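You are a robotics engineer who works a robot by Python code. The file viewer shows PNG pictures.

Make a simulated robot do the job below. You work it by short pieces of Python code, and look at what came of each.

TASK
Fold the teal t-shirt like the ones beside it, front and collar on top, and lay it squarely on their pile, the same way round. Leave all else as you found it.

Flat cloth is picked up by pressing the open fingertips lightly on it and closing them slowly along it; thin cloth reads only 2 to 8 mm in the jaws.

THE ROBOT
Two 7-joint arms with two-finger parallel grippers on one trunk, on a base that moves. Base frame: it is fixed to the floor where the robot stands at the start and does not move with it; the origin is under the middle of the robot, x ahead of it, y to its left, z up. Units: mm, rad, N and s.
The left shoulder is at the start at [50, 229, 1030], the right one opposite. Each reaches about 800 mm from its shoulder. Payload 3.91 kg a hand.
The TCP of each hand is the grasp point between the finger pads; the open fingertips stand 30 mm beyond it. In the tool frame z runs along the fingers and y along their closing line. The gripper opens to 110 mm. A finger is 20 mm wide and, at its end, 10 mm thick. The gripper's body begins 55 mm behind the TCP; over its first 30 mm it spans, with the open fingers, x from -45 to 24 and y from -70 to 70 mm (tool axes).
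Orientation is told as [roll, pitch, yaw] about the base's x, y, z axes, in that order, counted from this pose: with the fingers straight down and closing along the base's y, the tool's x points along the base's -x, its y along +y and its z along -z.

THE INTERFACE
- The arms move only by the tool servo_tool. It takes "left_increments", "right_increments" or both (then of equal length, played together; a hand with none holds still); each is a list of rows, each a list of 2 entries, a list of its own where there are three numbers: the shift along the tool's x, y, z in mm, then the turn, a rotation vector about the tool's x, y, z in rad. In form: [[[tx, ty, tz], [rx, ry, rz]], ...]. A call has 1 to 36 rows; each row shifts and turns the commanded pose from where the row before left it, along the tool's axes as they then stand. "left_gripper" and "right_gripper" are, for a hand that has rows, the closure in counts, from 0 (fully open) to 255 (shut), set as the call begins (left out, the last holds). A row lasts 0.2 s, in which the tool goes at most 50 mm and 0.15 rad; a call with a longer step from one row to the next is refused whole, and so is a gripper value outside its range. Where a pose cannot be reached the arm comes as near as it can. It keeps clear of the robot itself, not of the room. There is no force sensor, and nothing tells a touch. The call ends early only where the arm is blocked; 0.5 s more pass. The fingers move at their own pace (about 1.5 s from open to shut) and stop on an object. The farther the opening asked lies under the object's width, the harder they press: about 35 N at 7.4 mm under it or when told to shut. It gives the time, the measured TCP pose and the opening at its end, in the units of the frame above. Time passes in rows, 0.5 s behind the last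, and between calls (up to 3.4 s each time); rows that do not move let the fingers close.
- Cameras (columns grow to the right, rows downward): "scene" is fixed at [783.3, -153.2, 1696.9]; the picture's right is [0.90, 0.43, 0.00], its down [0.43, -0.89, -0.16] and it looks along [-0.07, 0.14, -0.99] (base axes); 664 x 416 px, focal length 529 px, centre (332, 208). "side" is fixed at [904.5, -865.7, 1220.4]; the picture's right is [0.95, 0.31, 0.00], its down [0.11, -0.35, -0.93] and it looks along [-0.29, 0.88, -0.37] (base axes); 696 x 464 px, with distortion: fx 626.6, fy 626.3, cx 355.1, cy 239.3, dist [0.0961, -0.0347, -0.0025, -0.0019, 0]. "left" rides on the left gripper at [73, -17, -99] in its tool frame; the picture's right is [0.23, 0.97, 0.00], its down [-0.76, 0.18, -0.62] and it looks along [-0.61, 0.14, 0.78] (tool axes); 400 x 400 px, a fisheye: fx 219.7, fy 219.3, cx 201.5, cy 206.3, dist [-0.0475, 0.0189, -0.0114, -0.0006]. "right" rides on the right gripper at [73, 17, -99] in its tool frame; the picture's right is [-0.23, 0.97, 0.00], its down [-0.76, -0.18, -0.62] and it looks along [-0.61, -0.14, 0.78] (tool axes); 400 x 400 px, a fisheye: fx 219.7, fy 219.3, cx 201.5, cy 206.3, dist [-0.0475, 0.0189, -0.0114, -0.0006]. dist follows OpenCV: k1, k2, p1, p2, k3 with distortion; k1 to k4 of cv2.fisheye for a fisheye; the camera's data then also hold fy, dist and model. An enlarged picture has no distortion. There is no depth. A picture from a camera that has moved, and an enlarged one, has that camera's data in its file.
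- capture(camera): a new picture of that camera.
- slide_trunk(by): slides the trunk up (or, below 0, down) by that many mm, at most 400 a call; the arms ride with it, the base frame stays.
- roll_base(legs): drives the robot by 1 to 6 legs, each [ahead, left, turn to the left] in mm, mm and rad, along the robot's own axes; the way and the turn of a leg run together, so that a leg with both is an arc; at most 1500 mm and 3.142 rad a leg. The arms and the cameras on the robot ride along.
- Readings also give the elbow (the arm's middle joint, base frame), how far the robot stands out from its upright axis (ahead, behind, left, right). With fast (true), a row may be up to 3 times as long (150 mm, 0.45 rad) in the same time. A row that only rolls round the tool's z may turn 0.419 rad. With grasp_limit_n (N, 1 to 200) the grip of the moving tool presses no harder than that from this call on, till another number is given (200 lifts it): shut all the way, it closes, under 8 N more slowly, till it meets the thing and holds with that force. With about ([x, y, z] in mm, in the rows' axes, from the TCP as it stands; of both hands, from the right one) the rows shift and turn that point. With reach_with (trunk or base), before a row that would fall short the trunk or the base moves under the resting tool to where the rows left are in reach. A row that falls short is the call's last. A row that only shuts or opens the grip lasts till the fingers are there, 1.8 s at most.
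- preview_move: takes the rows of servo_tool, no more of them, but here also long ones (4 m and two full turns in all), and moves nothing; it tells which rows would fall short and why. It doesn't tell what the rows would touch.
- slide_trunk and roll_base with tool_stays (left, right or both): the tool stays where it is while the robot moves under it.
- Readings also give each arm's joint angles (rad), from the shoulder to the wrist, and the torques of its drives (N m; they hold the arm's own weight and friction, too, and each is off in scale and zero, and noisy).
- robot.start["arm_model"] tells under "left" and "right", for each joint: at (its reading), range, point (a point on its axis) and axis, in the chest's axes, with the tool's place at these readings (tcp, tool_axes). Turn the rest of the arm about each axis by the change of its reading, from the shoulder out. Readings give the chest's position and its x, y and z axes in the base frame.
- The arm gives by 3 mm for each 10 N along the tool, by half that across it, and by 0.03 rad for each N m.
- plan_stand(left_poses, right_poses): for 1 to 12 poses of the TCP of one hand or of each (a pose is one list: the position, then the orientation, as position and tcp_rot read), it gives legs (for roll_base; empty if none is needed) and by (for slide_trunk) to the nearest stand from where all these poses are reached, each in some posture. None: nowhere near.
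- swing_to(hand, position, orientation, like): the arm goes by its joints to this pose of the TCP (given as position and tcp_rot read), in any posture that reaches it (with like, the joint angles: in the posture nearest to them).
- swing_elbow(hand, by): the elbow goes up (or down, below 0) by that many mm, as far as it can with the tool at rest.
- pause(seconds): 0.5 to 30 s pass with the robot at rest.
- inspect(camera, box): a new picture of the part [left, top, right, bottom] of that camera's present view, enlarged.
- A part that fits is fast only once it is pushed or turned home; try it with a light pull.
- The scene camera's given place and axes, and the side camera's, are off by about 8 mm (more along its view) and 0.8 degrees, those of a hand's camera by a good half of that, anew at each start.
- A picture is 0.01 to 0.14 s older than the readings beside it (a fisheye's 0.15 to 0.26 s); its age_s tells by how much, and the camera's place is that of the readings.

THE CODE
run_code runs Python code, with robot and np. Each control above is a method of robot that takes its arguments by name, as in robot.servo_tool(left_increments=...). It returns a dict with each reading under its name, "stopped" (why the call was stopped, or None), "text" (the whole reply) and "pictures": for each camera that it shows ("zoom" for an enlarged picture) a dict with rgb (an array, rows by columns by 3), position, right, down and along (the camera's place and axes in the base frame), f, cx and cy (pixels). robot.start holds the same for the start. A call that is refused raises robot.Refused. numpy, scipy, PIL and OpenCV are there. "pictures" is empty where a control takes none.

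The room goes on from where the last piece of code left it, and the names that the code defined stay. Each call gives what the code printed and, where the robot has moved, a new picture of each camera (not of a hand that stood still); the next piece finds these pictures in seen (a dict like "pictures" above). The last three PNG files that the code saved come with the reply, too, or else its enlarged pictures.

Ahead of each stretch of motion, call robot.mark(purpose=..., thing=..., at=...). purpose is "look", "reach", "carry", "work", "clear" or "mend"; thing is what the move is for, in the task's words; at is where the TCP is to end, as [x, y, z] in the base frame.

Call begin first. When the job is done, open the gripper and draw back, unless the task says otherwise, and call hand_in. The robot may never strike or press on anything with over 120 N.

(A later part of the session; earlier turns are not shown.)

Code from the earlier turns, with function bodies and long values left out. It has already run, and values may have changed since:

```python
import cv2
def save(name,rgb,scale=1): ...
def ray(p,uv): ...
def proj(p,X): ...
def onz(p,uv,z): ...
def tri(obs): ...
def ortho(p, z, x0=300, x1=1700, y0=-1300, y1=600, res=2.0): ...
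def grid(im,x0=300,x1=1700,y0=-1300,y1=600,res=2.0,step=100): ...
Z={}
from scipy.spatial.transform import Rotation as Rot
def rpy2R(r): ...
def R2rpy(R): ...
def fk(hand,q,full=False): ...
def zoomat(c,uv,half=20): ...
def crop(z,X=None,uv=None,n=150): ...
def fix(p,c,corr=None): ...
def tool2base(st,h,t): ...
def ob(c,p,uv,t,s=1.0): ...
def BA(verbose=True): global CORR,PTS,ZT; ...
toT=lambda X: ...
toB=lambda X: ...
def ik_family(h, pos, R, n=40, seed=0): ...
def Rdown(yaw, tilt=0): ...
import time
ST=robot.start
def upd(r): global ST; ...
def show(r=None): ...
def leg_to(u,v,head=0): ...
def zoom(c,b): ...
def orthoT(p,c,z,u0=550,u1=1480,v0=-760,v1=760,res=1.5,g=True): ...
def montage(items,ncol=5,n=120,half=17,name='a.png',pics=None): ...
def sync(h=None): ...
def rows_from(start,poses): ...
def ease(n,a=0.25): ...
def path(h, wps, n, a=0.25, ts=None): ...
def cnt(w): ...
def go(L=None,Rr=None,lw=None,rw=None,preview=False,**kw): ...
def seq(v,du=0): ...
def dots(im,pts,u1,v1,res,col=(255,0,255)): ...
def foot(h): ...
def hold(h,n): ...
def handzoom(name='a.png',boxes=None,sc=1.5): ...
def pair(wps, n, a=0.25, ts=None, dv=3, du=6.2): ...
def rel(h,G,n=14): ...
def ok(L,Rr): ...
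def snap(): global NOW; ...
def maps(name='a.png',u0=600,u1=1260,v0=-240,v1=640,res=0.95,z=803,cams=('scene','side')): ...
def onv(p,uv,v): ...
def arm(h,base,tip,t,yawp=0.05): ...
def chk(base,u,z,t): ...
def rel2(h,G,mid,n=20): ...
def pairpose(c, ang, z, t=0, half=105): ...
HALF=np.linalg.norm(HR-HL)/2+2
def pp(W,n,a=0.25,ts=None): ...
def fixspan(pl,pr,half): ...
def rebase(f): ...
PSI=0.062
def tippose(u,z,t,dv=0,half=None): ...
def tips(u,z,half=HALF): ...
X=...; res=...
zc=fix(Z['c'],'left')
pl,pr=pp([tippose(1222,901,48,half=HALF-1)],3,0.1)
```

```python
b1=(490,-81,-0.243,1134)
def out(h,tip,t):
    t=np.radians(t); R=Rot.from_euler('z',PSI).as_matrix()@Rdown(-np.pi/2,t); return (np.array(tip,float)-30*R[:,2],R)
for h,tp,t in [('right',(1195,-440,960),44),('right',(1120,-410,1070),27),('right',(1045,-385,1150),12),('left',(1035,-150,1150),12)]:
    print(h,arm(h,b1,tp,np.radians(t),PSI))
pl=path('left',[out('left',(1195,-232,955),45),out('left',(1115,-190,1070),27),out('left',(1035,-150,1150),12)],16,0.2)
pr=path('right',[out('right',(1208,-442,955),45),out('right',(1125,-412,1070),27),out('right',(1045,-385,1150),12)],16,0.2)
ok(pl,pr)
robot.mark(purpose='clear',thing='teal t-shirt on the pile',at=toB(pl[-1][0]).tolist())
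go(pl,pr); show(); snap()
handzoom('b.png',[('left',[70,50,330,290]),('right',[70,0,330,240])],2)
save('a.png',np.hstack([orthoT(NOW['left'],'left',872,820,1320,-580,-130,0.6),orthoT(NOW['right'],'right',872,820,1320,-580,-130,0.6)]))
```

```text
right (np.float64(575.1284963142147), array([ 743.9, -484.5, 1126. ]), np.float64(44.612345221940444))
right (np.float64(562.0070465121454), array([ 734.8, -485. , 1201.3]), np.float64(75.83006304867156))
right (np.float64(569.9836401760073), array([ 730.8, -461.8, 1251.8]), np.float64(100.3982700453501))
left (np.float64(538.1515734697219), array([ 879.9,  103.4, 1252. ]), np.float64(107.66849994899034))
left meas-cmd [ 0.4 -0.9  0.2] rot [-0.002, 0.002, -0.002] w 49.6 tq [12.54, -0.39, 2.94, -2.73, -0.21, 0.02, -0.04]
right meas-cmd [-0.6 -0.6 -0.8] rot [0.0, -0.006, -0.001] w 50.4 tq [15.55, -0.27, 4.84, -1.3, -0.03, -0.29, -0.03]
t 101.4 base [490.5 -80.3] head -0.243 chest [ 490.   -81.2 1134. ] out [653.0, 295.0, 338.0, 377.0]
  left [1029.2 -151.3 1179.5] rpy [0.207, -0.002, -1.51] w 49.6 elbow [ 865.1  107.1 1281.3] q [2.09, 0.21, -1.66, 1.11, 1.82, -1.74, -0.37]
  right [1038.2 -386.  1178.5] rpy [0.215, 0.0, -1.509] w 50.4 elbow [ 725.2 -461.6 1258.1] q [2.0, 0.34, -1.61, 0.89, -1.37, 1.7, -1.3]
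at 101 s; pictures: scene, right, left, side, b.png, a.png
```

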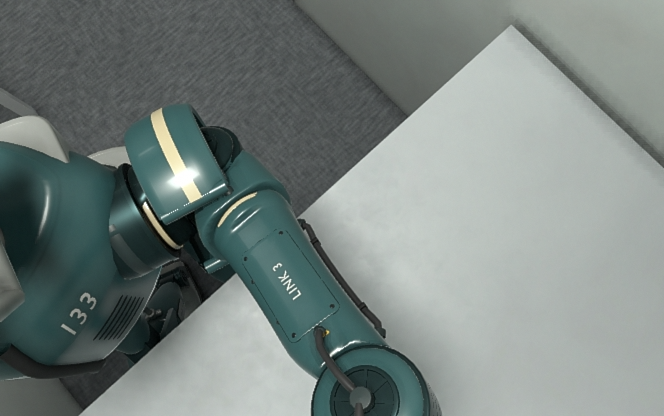

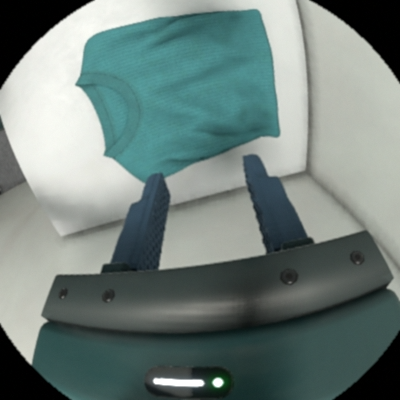

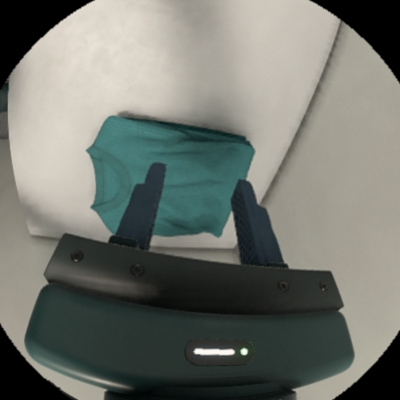

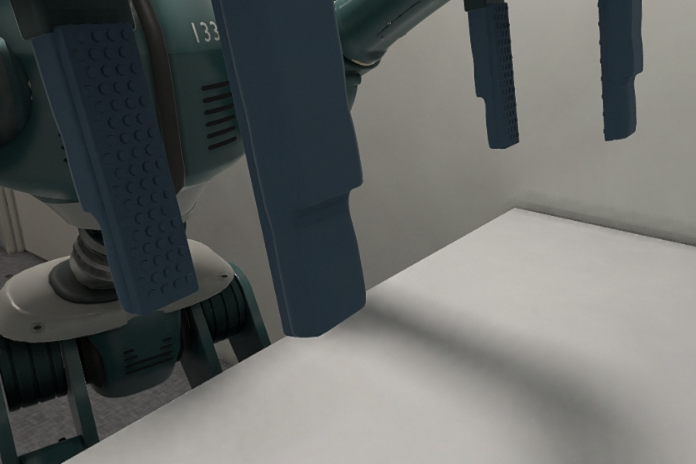

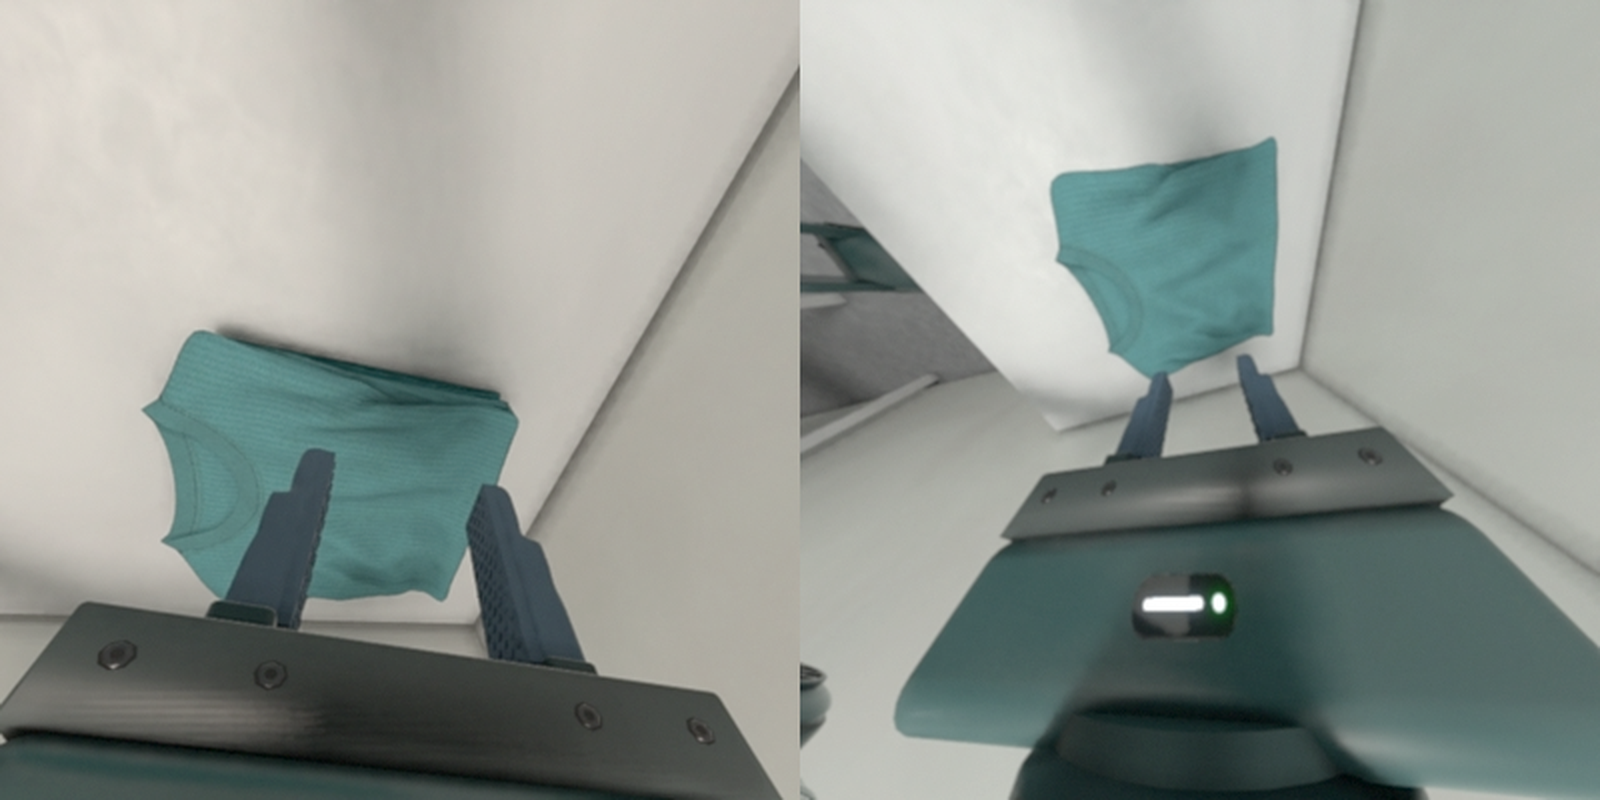

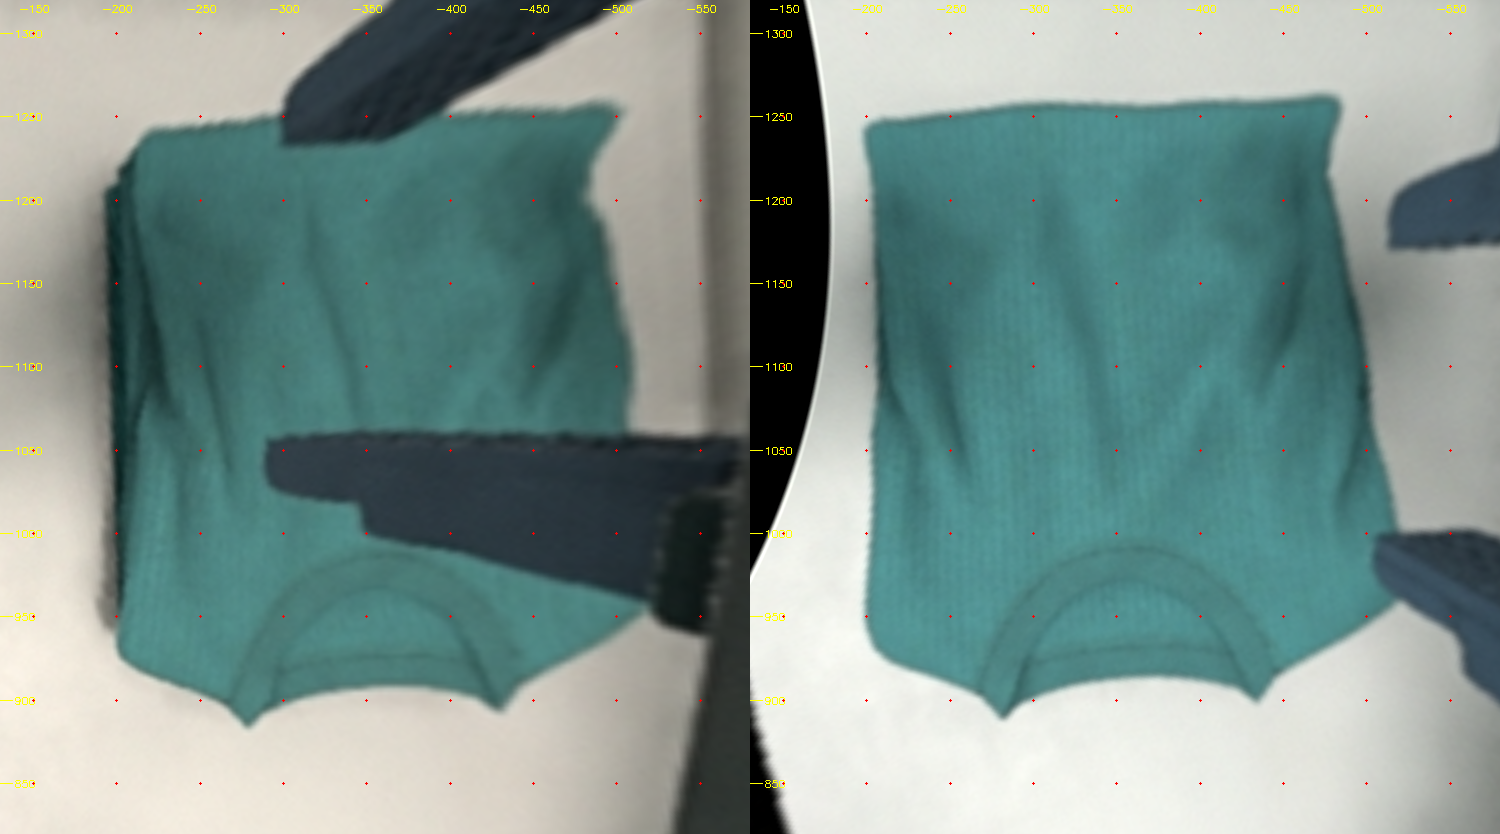

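```python
go(hold('left',1),hold('right',1),lw=110,rw=110); snap()
Z['fL']=zoom('left',[80,100,265,250]); Z['fR']=zoom('right',[70,5,285,190])
Z['fL2']=zoom('left',[85,100,175,170]); Z['fR2']=zoom('right',[100,120,200,195]); Z['fL3']=zoom('left',[160,105,260,170])
g=lambda im,k=0.7: np.clip(255*(im/255.)**k,0,255)
save('a.png',np.hstack([orthoT(Z['fL'],'left',872,820,1320,-580,-130,0.6),orthoT(NOW['right'],'right',872,820,1320,-580,-130,0.6)]))
save('b.png',g(np.hstack([Z['fL']['rgb'],Z['fR']['rgb']])),2)
save('c.png',g(np.hstack([Z['fL2']['rgb'],Z['fL3']['rgb'],Z['fR2']['rgb']]),0.6),1.5)
```

```text
left meas-cmd [ 0.4 -1.   0.1] rot [-0.002, 0.004, -0.002] w 109.9 tq [12.72, -0.02, 2.57, -2.42, -0.23, 0.1, -0.02]
right meas-cmd [-0.8 -0.7 -0.7] rot [0.002, -0.005, -0.001] w 109.3 tq [15.55, -0.62, 4.8, -1.25, -0.01, -0.31, 0.06]
at 103 s; pictures: scene, right, left, side, a.png, b.png, c.png
```

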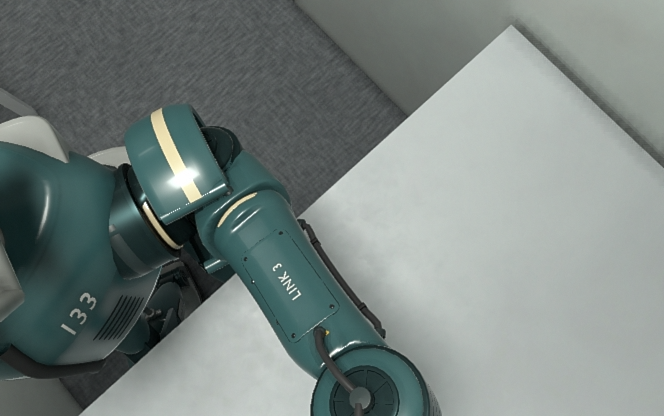

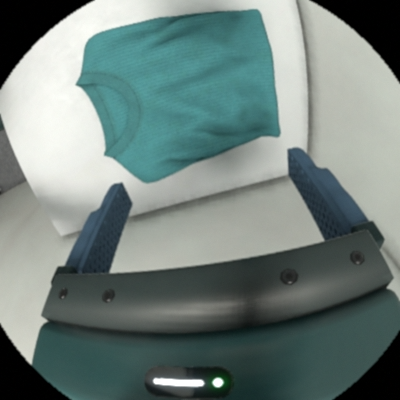

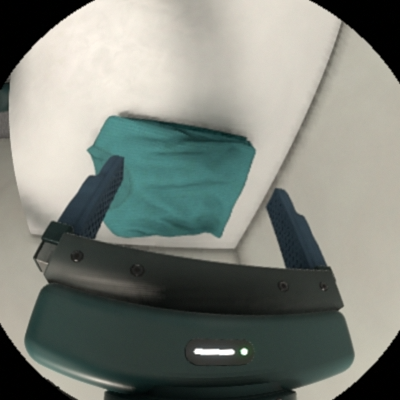

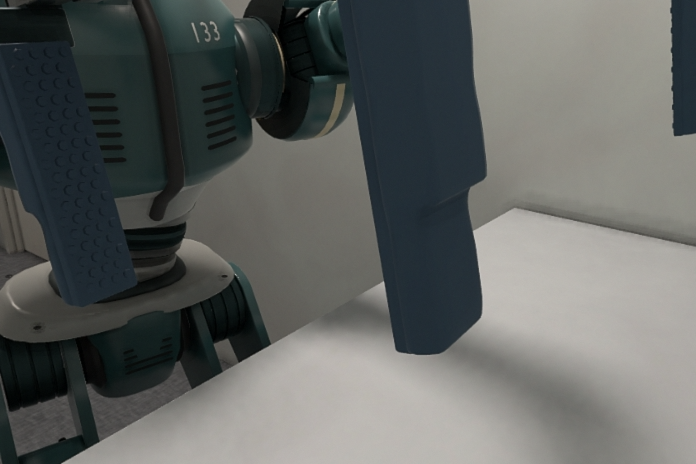

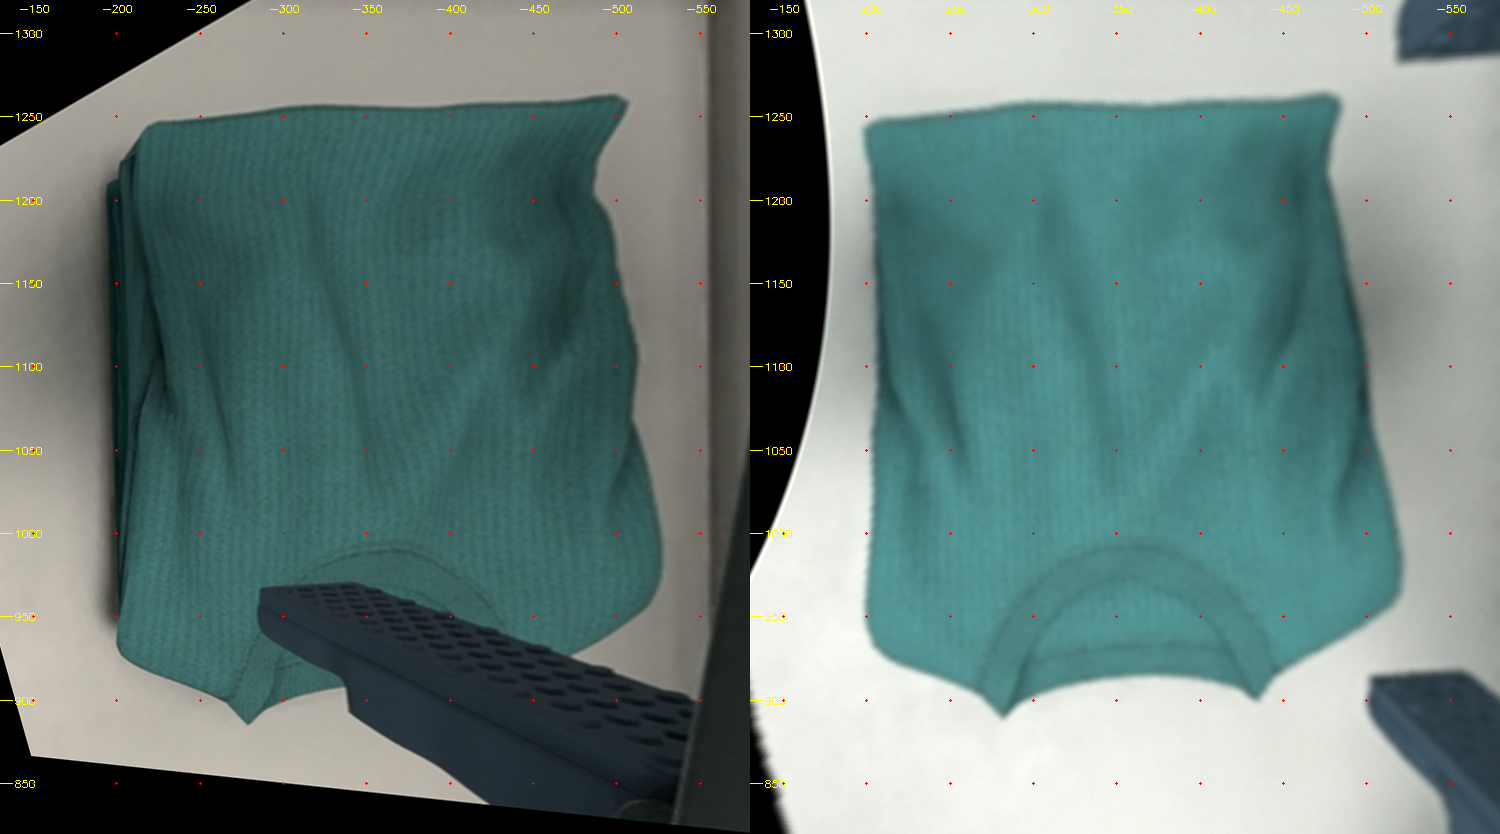

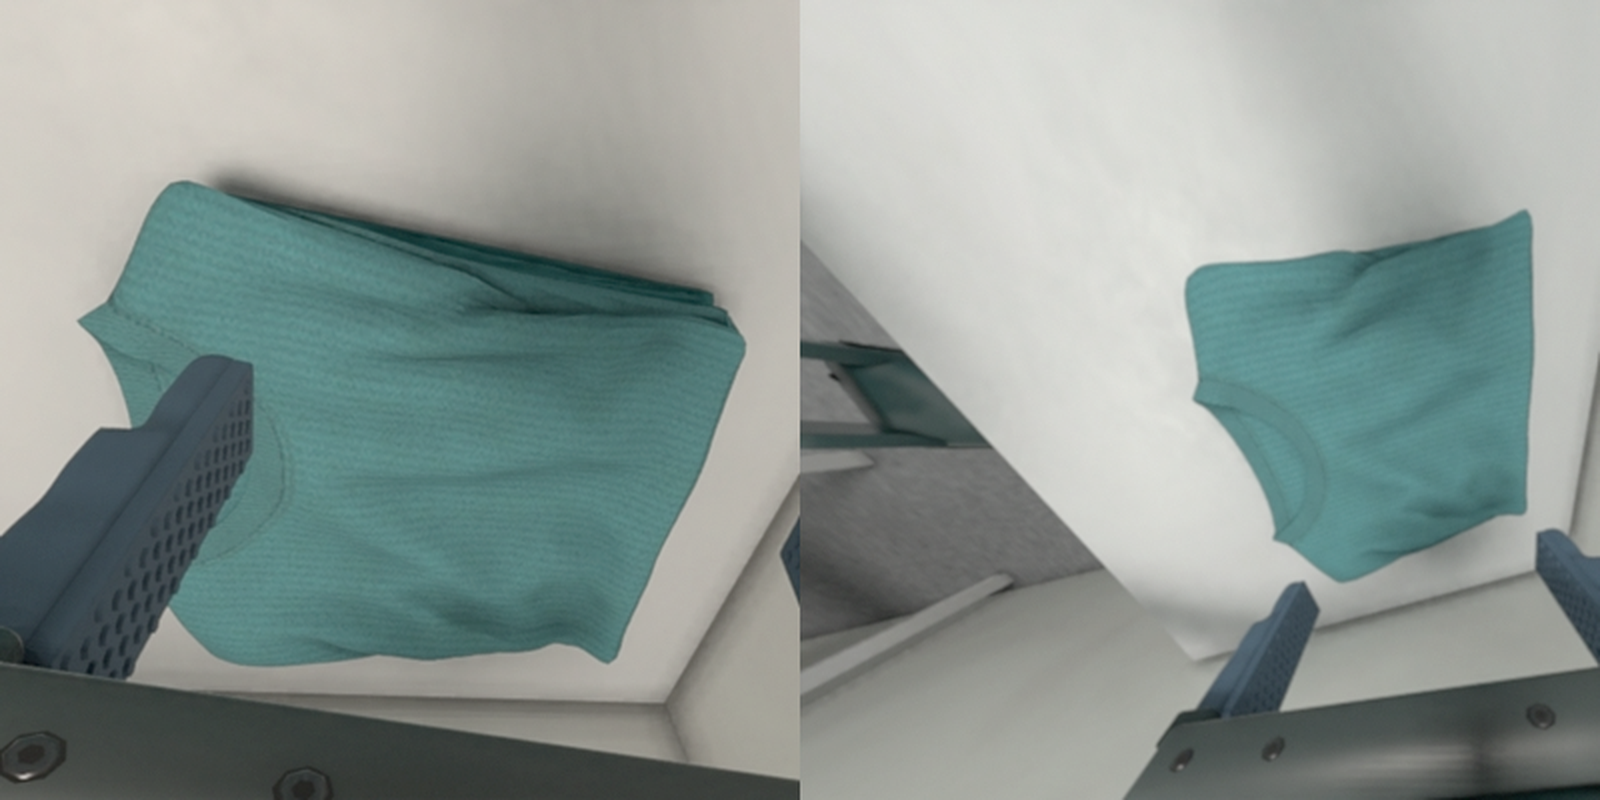

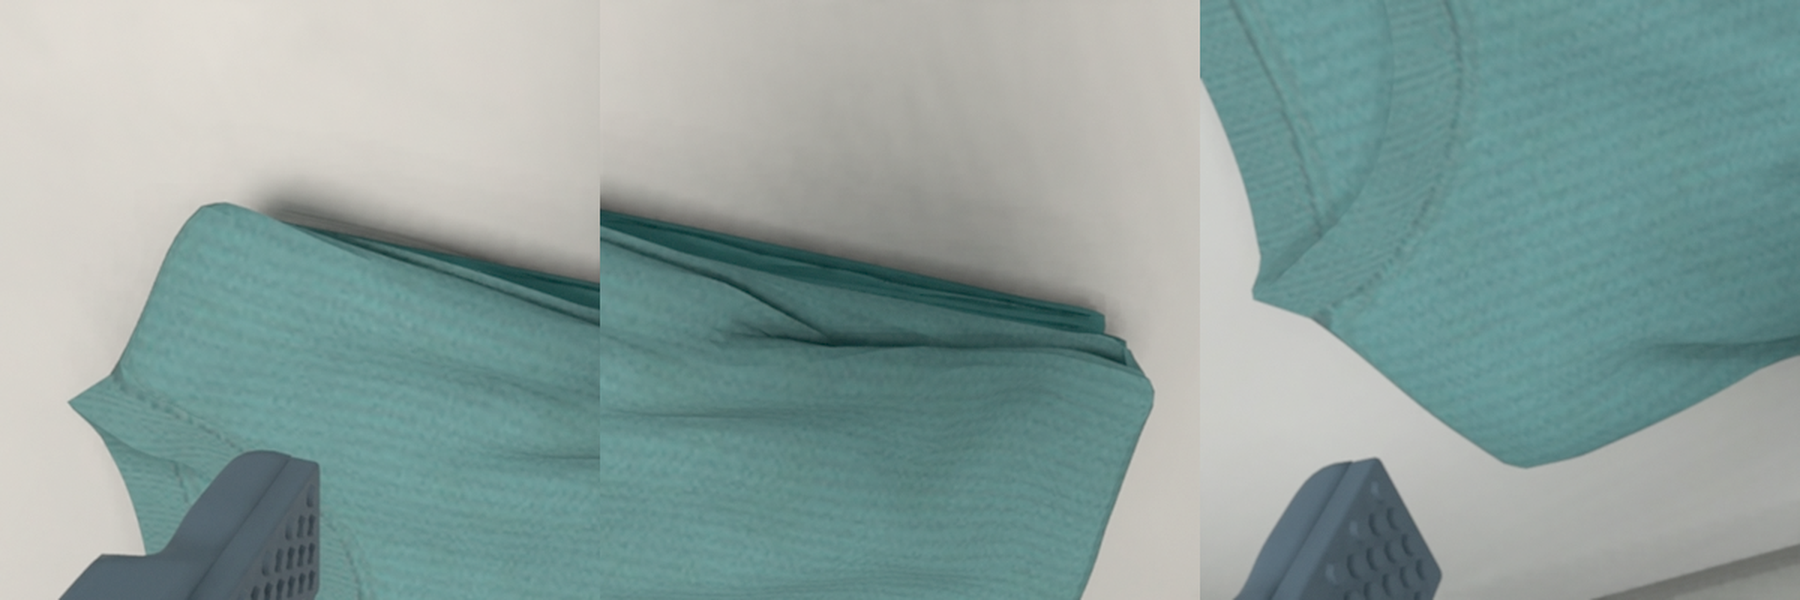

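```python
from scipy import ndimage as ndi
def tiles(c,half=36):
    out=[]
    for u in (925,1020,1115,1210):
        for v in (-235,-320,-405,-490):
            uv=proj(fix(NOW[c],c),toB([u,v,878]))[0]
            if 0<uv[0]<400 and -10<uv[1]<400: out.append(zoomat(c,np.clip(uv,3,397),half))
    return out
U0,U1,V0,V1,RES=860,1290,-550,-170,1.0
def mosaic(ts,c,z,gray=True):
    us=np.arange(U1,U0,-RES); vs=np.arange(V1,V0,-RES); U,V=np.meshgrid(us,vs,indexing='ij')
    X=toB(np.stack([U.ravel(),V.ravel(),np.broadcast_to(z,U.shape).ravel()],1))
    acc=np.zeros(U.shape+(3,),np.float32); W=np.zeros(U.shape,np.float32)
    for t in ts:
        uv=proj(fix(t,c),X).astype(np.float32); x=uv[:,0].reshape(U.shape); y=uv[:,1].reshape(U.shape)
        w=np.clip(np.minimum(np.minimum(x,399-x),np.minimum(y,399-y)),0,None)**2
        acc+=cv2.remap(cv2.GaussianBlur(t['rgb'].astype(np.float32),(0,0),1.0),x,y,cv2.INTER_LINEAR)*w[...,None]; W+=w
    return acc/np.maximum(W,1e-6)[...,None]
def heightmap(TL,TR,zs=np.arange(846,926,2.0),sig=7):
    S=[]
    def hp(a):
        a=np.log(a[...,1]+5); a=ndi.gaussian_filter(a,0.8)-ndi.gaussian_filter(a,3.5); return np.clip(a,-0.03,0.03)
    for z in zs:
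        a=hp(mosaic(TL,'left',z)); b=hp(mosaic(TR,'right',z)); f=lambda x:ndi.gaussian_filter(x,sig)
        best=None
        for s in (-6,-5,-4,-3,-2,-1,0):
            bb=np.roll(b,-s,0); n=f(a*bb)/np.sqrt(f(a*a)*f(bb*bb)+1e-12)
            best=[n] if best is None else best+[n]
        S.append(best)
    return np.array(S),zs
t=time.time(); TL=tiles('left'); TR=tiles('right'); print(len(TL),len(TR),time.time()-t)
mL=mosaic(TL,'left',880); mR=mosaic(TR,'right',880)
save('a.png',np.hstack([mL,mR]).clip(0,255),2)
S,zs=heightmap(TL,TR); print(time.time()-t)
print([round(float(S[:,k,60:330,50:330].max(0).mean()),3) for k in range(S.shape[1])])
```

```text
16 16 28.258010149002075
70.22016716003418
[0.532, 0.575, 0.598, 0.561, 0.505, 0.479, 0.474]
at 103 s; pictures: a.png
```

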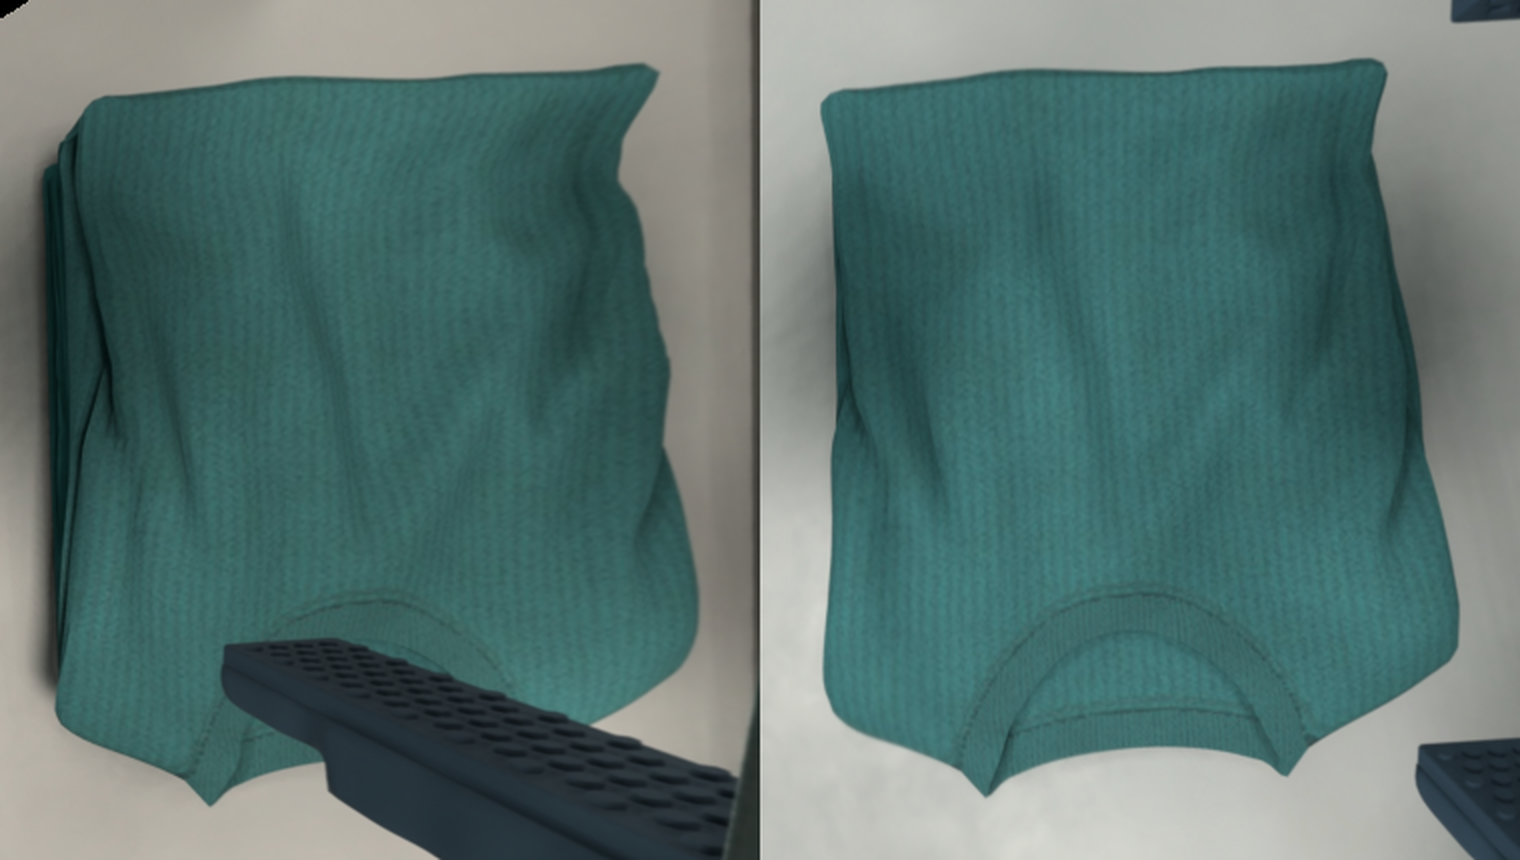

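```python
PILE=np.array([(925,-222),(888,-285),(908,-360),(902,-433),(945,-500),(1100,-487),(1256,-474),(1240,-208)])
def px(p,k=2): return (int((V1-p[1])/RES*k),int((U1-p[0])/RES*k))
def drawH(S,zs,m,name='a.png'):
    C=S[:,1:4].max(1); C=ndi.gaussian_filter(C,(0.5,4,4)); H=zs[C.argmax(0)]; Q=C.max(0)
    H=ndi.median_filter(H,9)
    mask=(m[...,1]>m[...,0]*1.35)
    col=cv2.applyColorMap(np.clip((H-850)/70*255,0,255).astype(np.uint8),cv2.COLORMAP_JET)[...,::-1].copy()
    col[~mask]=255; col[(Q<0.3)&mask]//=3
    col=cv2.resize(col,None,fx=2,fy=2,interpolation=cv2.INTER_NEAREST); im=cv2.resize(m.clip(0,255).astype(np.uint8),None,fx=2,fy=2)
    for i in (col,im): cv2.polylines(i,[np.array([px(p) for p in PILE])],True,(255,0,255),1)
    for u in range(920,1260,40):
        for v in range(-220,-520,-40):
            r,c=int((U1-u)/RES),int((V1-v)/RES)
            if mask[r,c]: cv2.putText(col,str(int(H[r,c])),(c*2-14,r*2+4),0,0.45,(0,0,0),1)
    save(name,np.hstack([col,im])); return H
H=drawH(S,zs,mR)
```

```text
at 103 s; pictures: a.png
```

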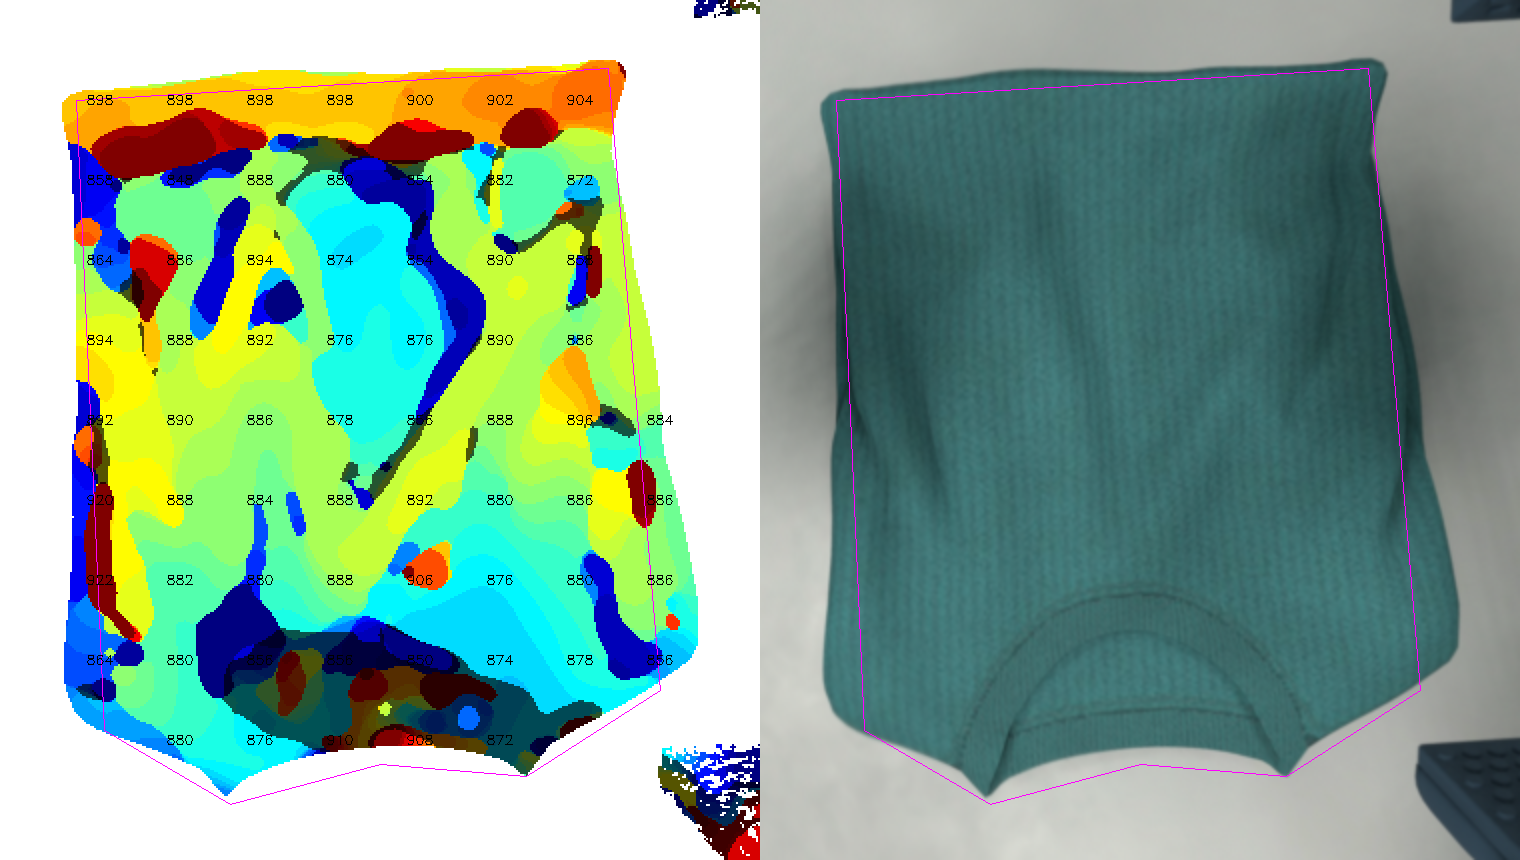

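```python
def patpose(u,z,t,half=85):
    a,b=tippose(u,z,t,half=half); return a,b
for u,t in [(1233,50),(1233,53),(1237,53),(1237,56)]:
    W=[patpose(1150,1030,33),patpose(u-12,925,t-2),patpose(u,884,t)]
    pl,pr=pp(W,18,0.25); print(u,t); go(pl,pr,preview=True)
for tp in [(998,-540,876),(998,-500,862),(998,-530,900),(1100,-500,960)]:
    print(tp,[arm('right',b1,tp,np.radians(t),PSI)[:2] for t in (0,10,25)])
```

```text
1233 50
left_increments 18 max step 30.0 0.055
right_increments 18 max step 25.6 0.055
left hand would fall short: row 15, 16 (row 15: joint 2 at its end (1 is at the shoulder); short by 7.0 mm and 0.0 rad; the last pose is in reach with the trunk moved by -100.0 mm; with reach_with the robot looks for a place from which the rows are in reach)
1233 53
left_increments 18 max step 30.1 0.066
right_increments 18 max step 25.7 0.061
left hand would fall short: row 16, 18 (row 16: joint 2 at its end (1 is at the shoulder); short by 8.0 mm and 0.0 rad; the last pose is in reach with the trunk moved by -50.0 mm; with reach_with the robot looks for a place from which the rows are in reach)
1237 53
left_increments 18 max step 30.2 0.066
right_increments 18 max step 25.8 0.06
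left hand would fall short: row 15, 16, 17 (row 15: joint 2 at its end (1 is at the shoulder); short by 3.0 mm and 0.0 rad; the last pose is in reach with the trunk moved by -100.0 mm; with reach_with the robot looks for a place from which the rows are in reach)
1237 56
left_increments 18 max step 30.2 0.076
right_increments 18 max step 25.8 0.07
left hand would fall short: row 16, 18 (row 16: joint 2 at its end (1 is at the shoulder); short by 7.0 mm and 0.0 rad; the last pose is in reach with the trunk moved by -50.0 mm; with reach_with the robot looks for a place from which the rows are in reach)
(998, -540, 876) [(np.float64(562.7743972976351), array([ 697.9, -539.3, 1114.6])), (np.float64(529.398814383353), array([ 661.1, -569.3, 1112.9])), (np.float64(484.1883546036939), array([ 610.3, -597.3, 1103.9]))]
(998, -500, 862) [(np.float64(549.1805277178802), array([ 700.5, -536. , 1107.5])), (np.float64(514.8315794165807), array([ 666.9, -564.4, 1105.7])), (np.float64(468.4430284281949), array([ 619.4, -592.2, 1096.7]))]
(998, -530, 900) [(np.float64(557.7392578045853), array([ 697.6, -540.3, 1126.9])), (np.float64(523.8448158619739), array([ 661.6, -569.7, 1125.1])), (np.float64(477.17063404432423), array([ 611.5, -597.8, 1116.2]))]
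(1100, -500, 960) [(np.float64(645.2809618693436), array([nan, nan, nan])), (np.float64(609.4311913336765), array([ 769.9, -433.7, 1155.7])), (np.float64(557.9036349623556), array([ 707.7, -529.9, 1146.9]))]
at 103 s; pictures: scene, side
```

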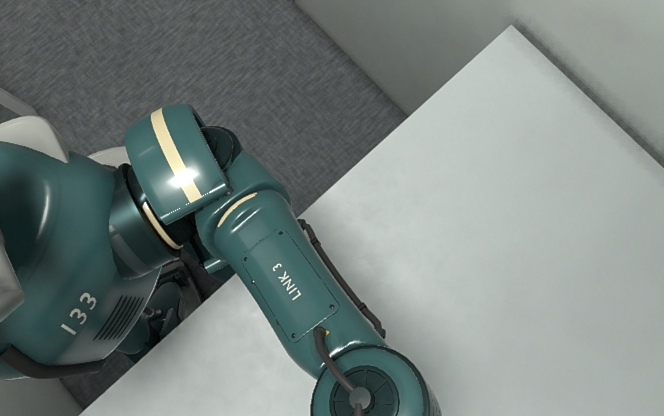

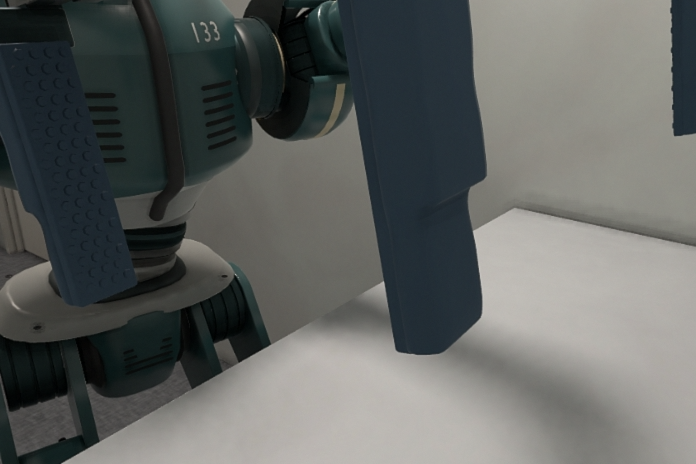

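```python
def tp(tip,t,az):
    R=Rot.from_euler('z',np.radians(az)).as_matrix()@Rdown(-np.pi/2,np.radians(t)); return (np.array(tip,float)-30*R[:,2],R)
for t in (44,47,50):
    pl=path('left',[tp((1140,-205,1030),30,-10),tp((1221,-246,922),t-1,-20),tp((1229,-250,883),t,-20)],18,0.25)
    pr=path('right',[tp((1150,-410,1030),30,-3),tp((1232,-428,922),t+2,-8),tp((1240,-430,883),t+4,-8)],18,0.25)
    print(t); go(pl,pr,preview=True)
```

```text
44
left_increments 18 max step 26.6 0.061
right_increments 18 max step 25.7 0.053
every row is in reach
47
left_increments 18 max step 26.5 0.061
right_increments 18 max step 25.7 0.062
every row is in reach
50
left_increments 18 max step 26.5 0.068
right_increments 18 max step 25.7 0.071
every row is in reach
at 103 s; pictures: scene, side
```

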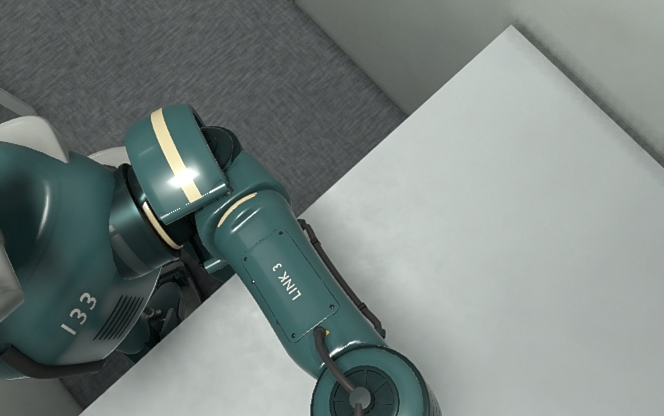

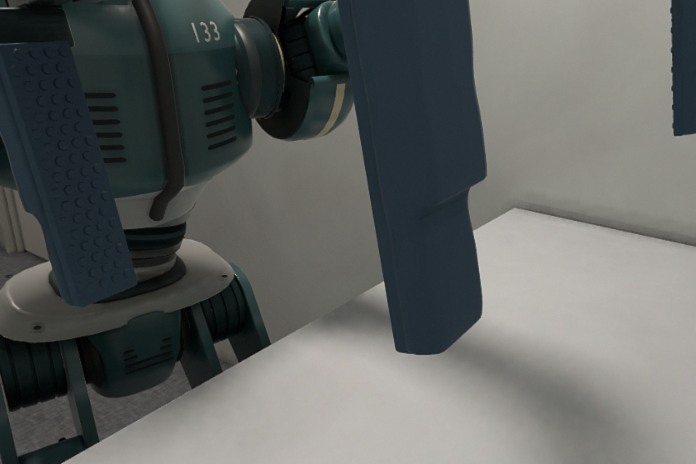

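```python
t=44
pl=path('left',[tp((1140,-205,1030),30,-10),tp((1221,-246,922),t-1,-20),tp((1229,-250,882),t,-20)],18,0.3)
pr=path('right',[tp((1150,-410,1030),30,-3),tp((1232,-428,922),t+2,-8),tp((1240,-430,882),t+4,-8)],18,0.3)
ok(pl,pr)
robot.mark(purpose='work',thing='teal t-shirt, pat its fold flat',at=toB(pl[-1][0]).tolist())
go(pl,pr,lw=3,rw=3); show()
handzoom('b.png',[('left',[100,70,280,250]),('right',[70,20,300,250])],2)
```

```text
left meas-cmd [-1.2 -0.6  1.5] rot [0.0, 0.006, 0.001] w 3.1 tq [15.78, -1.2, 0.98, -1.18, -0.37, 0.57, -0.05]
right meas-cmd [ 0.6  0.2 -1.1] rot [-0.002, -0.003, 0.003] w 2.6 tq [19.07, 0.35, 1.48, 0.04, -0.14, -0.69, 0.07]
t 107.0 base [490.5 -80.3] head -0.243 chest [ 489.7  -81.2 1133.9] out [820.0, 295.0, 295.0, 295.0]
  left [1208.2 -243.5  905.1] rpy [0.762, -0.002, -1.918] w 3.1 elbow [ 878.    11.  1100.9] q [1.49, -0.09, -1.87, 0.53, 1.25, -0.73, -0.78]
  right [1218.6 -426.7  901. ] rpy [0.841, -0.002, -1.707] w 2.6 elbow [ 783.4 -376.8 1082.8] q [1.41, 0.02, -1.67, 0.23, -1.65, 0.56, -1.38]
at 107 s; pictures: scene, right, left, side, b.png
```

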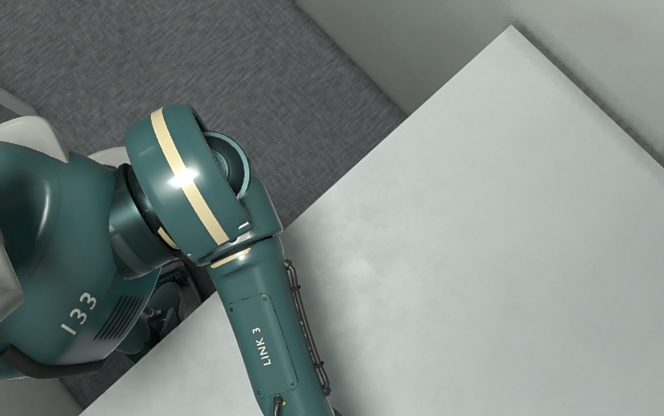

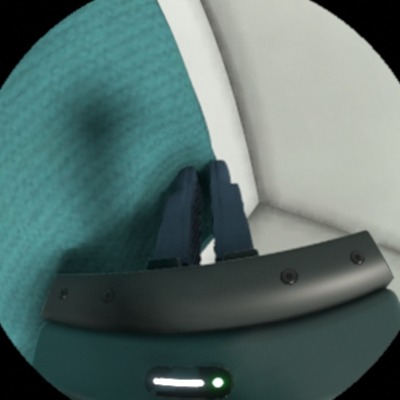

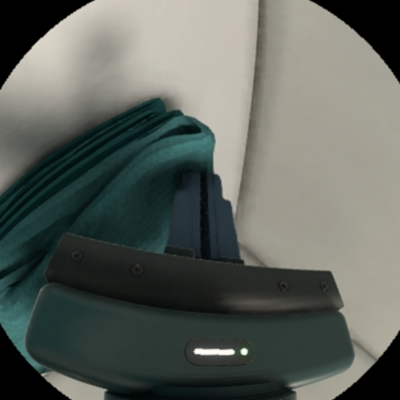

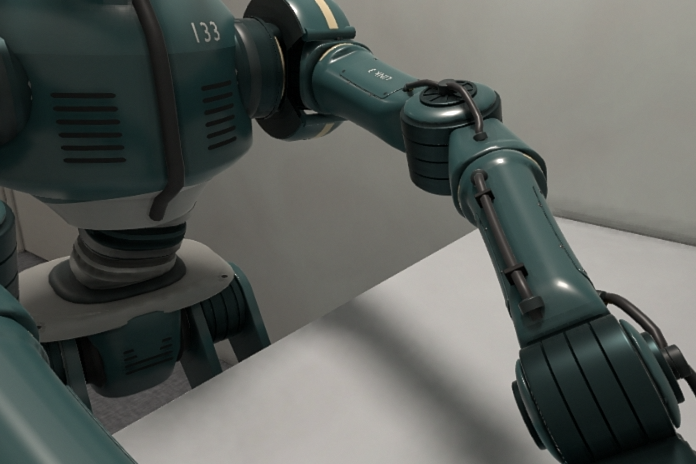

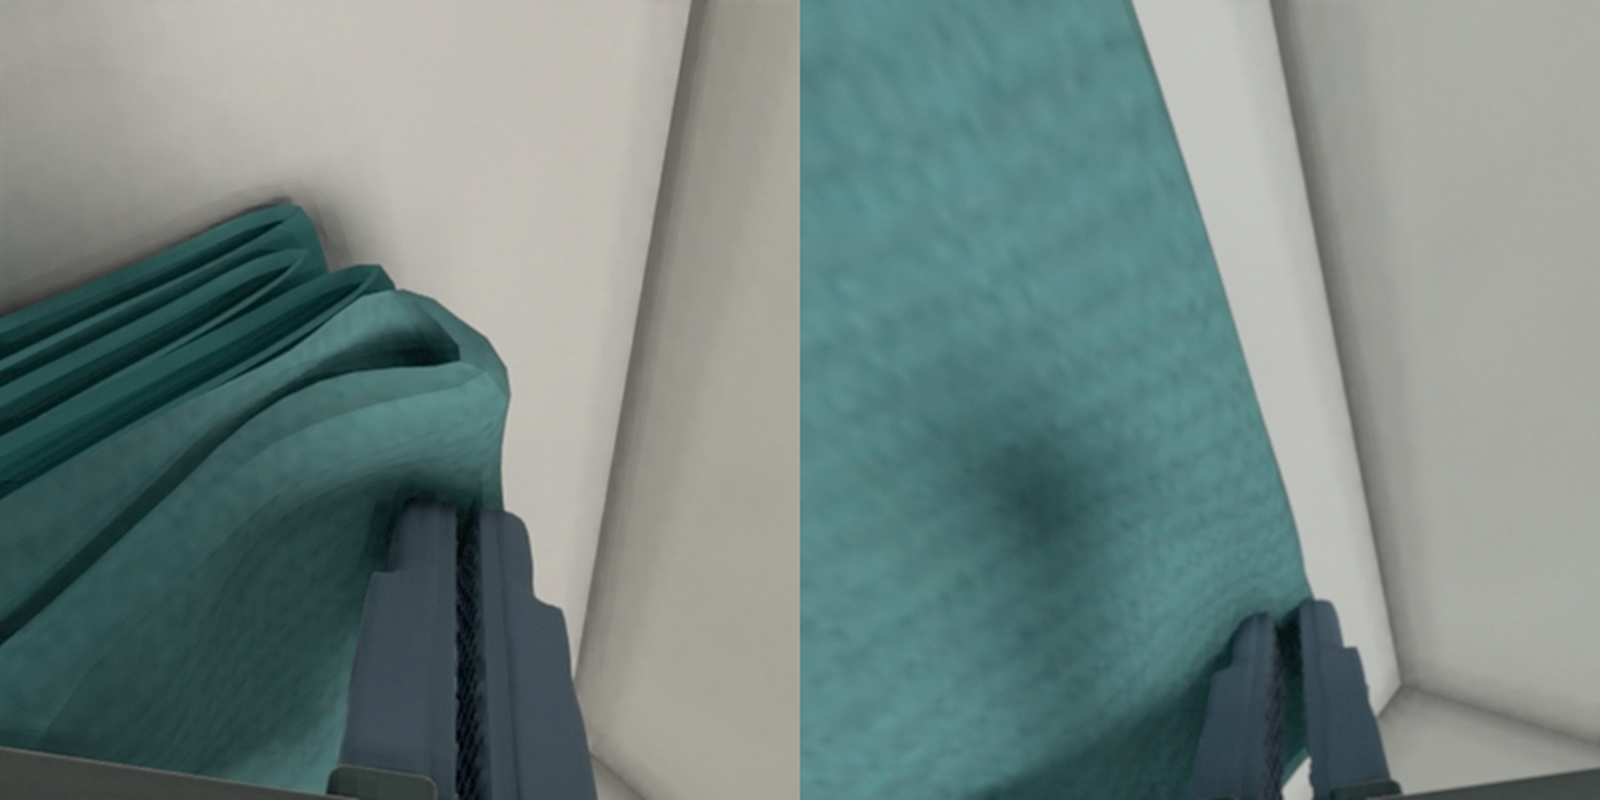

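```python
AZ=np.degrees(PSI)
def elb(pr):
    o=[]
    for p,R in pr:
        W=p-190*R[:,2]; o.append(arm('right',b1,W-[0,0,220],0.)[:2])
    print('d',[int(x[0]) for x in o]); print('Ev',[int(x[1][1]) if np.isfinite(x[1][1]) else None for x in o])
pl=path('left',[tp((1212,-243,925),42,-18),tp((1100,-200,955),20,-6),tp((1000,-176,925),3,AZ),tp((976,-174,888),0,AZ)],18,0.2)
pr=path('right',[tp((1222,-432,925),45,-7),tp((1110,-490,955),19,-2),tp((1018,-536,925),2,AZ),tp((998,-542,888),0,AZ)],18,0.2)
elb(pr); go(pl,pr,preview=True)
```

```text
d [609, 606, 601, 594, 592, 589, 586, 583, 581, 580, 577, 574, 571, 571, 567, 564, 563, 562]
Ev [-383, -398, -416, -435, -442, -454, -467, -479, -488, -495, -506, -516, -523, -527, -533, -538, -539, -540]
left_increments 18 max step 23.7 0.08
right_increments 18 max step 24.8 0.081
every row is in reach
at 107 s; pictures: scene, side
```

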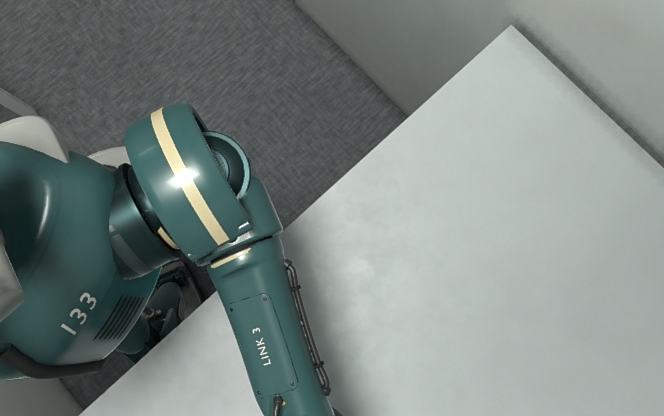

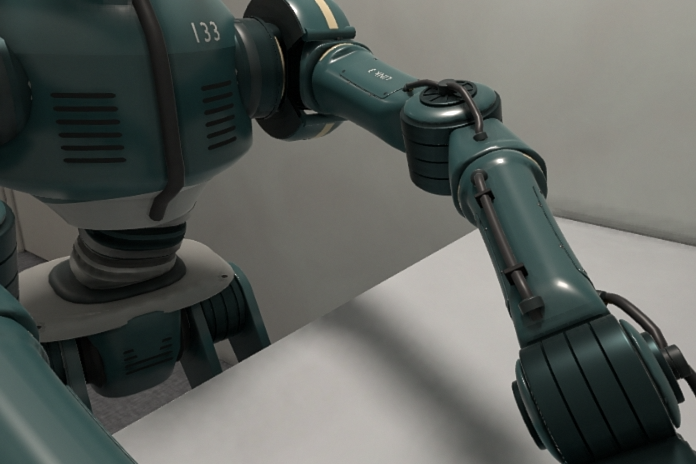

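```python
pl=path('left',[tp((1212,-243,925),42,-18),tp((1100,-200,958),20,-6),tp((1000,-174,935),3,AZ),tp((976,-170,905),0,AZ)],18,0.2)
pr=path('right',[tp((1222,-432,925),45,-7),tp((1110,-490,958),19,-2),tp((1018,-538,935),2,AZ),tp((998,-544,905),0,AZ)],18,0.2)
ok(pl,pr)
robot.mark(purpose='reach',thing='teal t-shirt, beside both shoulders',at=toB(pl[-1][0]).tolist())
go(pl,pr); show(); snap()
handzoom('b.png',[('left',[70,90,330,290]),('right',[70,0,330,220])],2)
save('a.png',np.hstack([orthoT(NOW['left'],'left',872,860,1290,-400,-130,0.55),orthoT(NOW['right'],'right',878,860,1290,-620,-350,0.55)]))
```

```text
left meas-cmd [-1.3 -0.4 -0.2] rot [-0.003, -0.003, 0.002] w 3.1 tq [13.32, -0.59, 3.68, -0.95, -0.01, 0.08, -0.02]
right meas-cmd [ 0.5  0.8 -0.7] rot [0.0, -0.003, 0.001] w 2.6 tq [15.82, 0.05, 5.16, -0.27, 0.01, -0.19, 0.06]
t 110.9 base [490.5 -80.3] head -0.243 chest [ 489.8  -81.1 1133.9] out [664.0, 295.0, 358.0, 459.0]
  left [ 974.7 -170.4  934.8] rpy [0.003, -0.003, -1.506] w 3.1 elbow [ 900.8  117.9 1168.3] q [1.7, 0.27, -1.77, 1.44, 1.71, -1.42, -0.12]
  right [ 998.5 -543.2  934.3] rpy [0.003, -0.0, -1.507] w 2.6 elbow [ 696.6 -540.3 1144.4] q [1.63, 0.64, -1.74, 0.94, -1.46, 1.49, -1.58]
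at 111 s; pictures: scene, right, left, side, b.png, a.png
```

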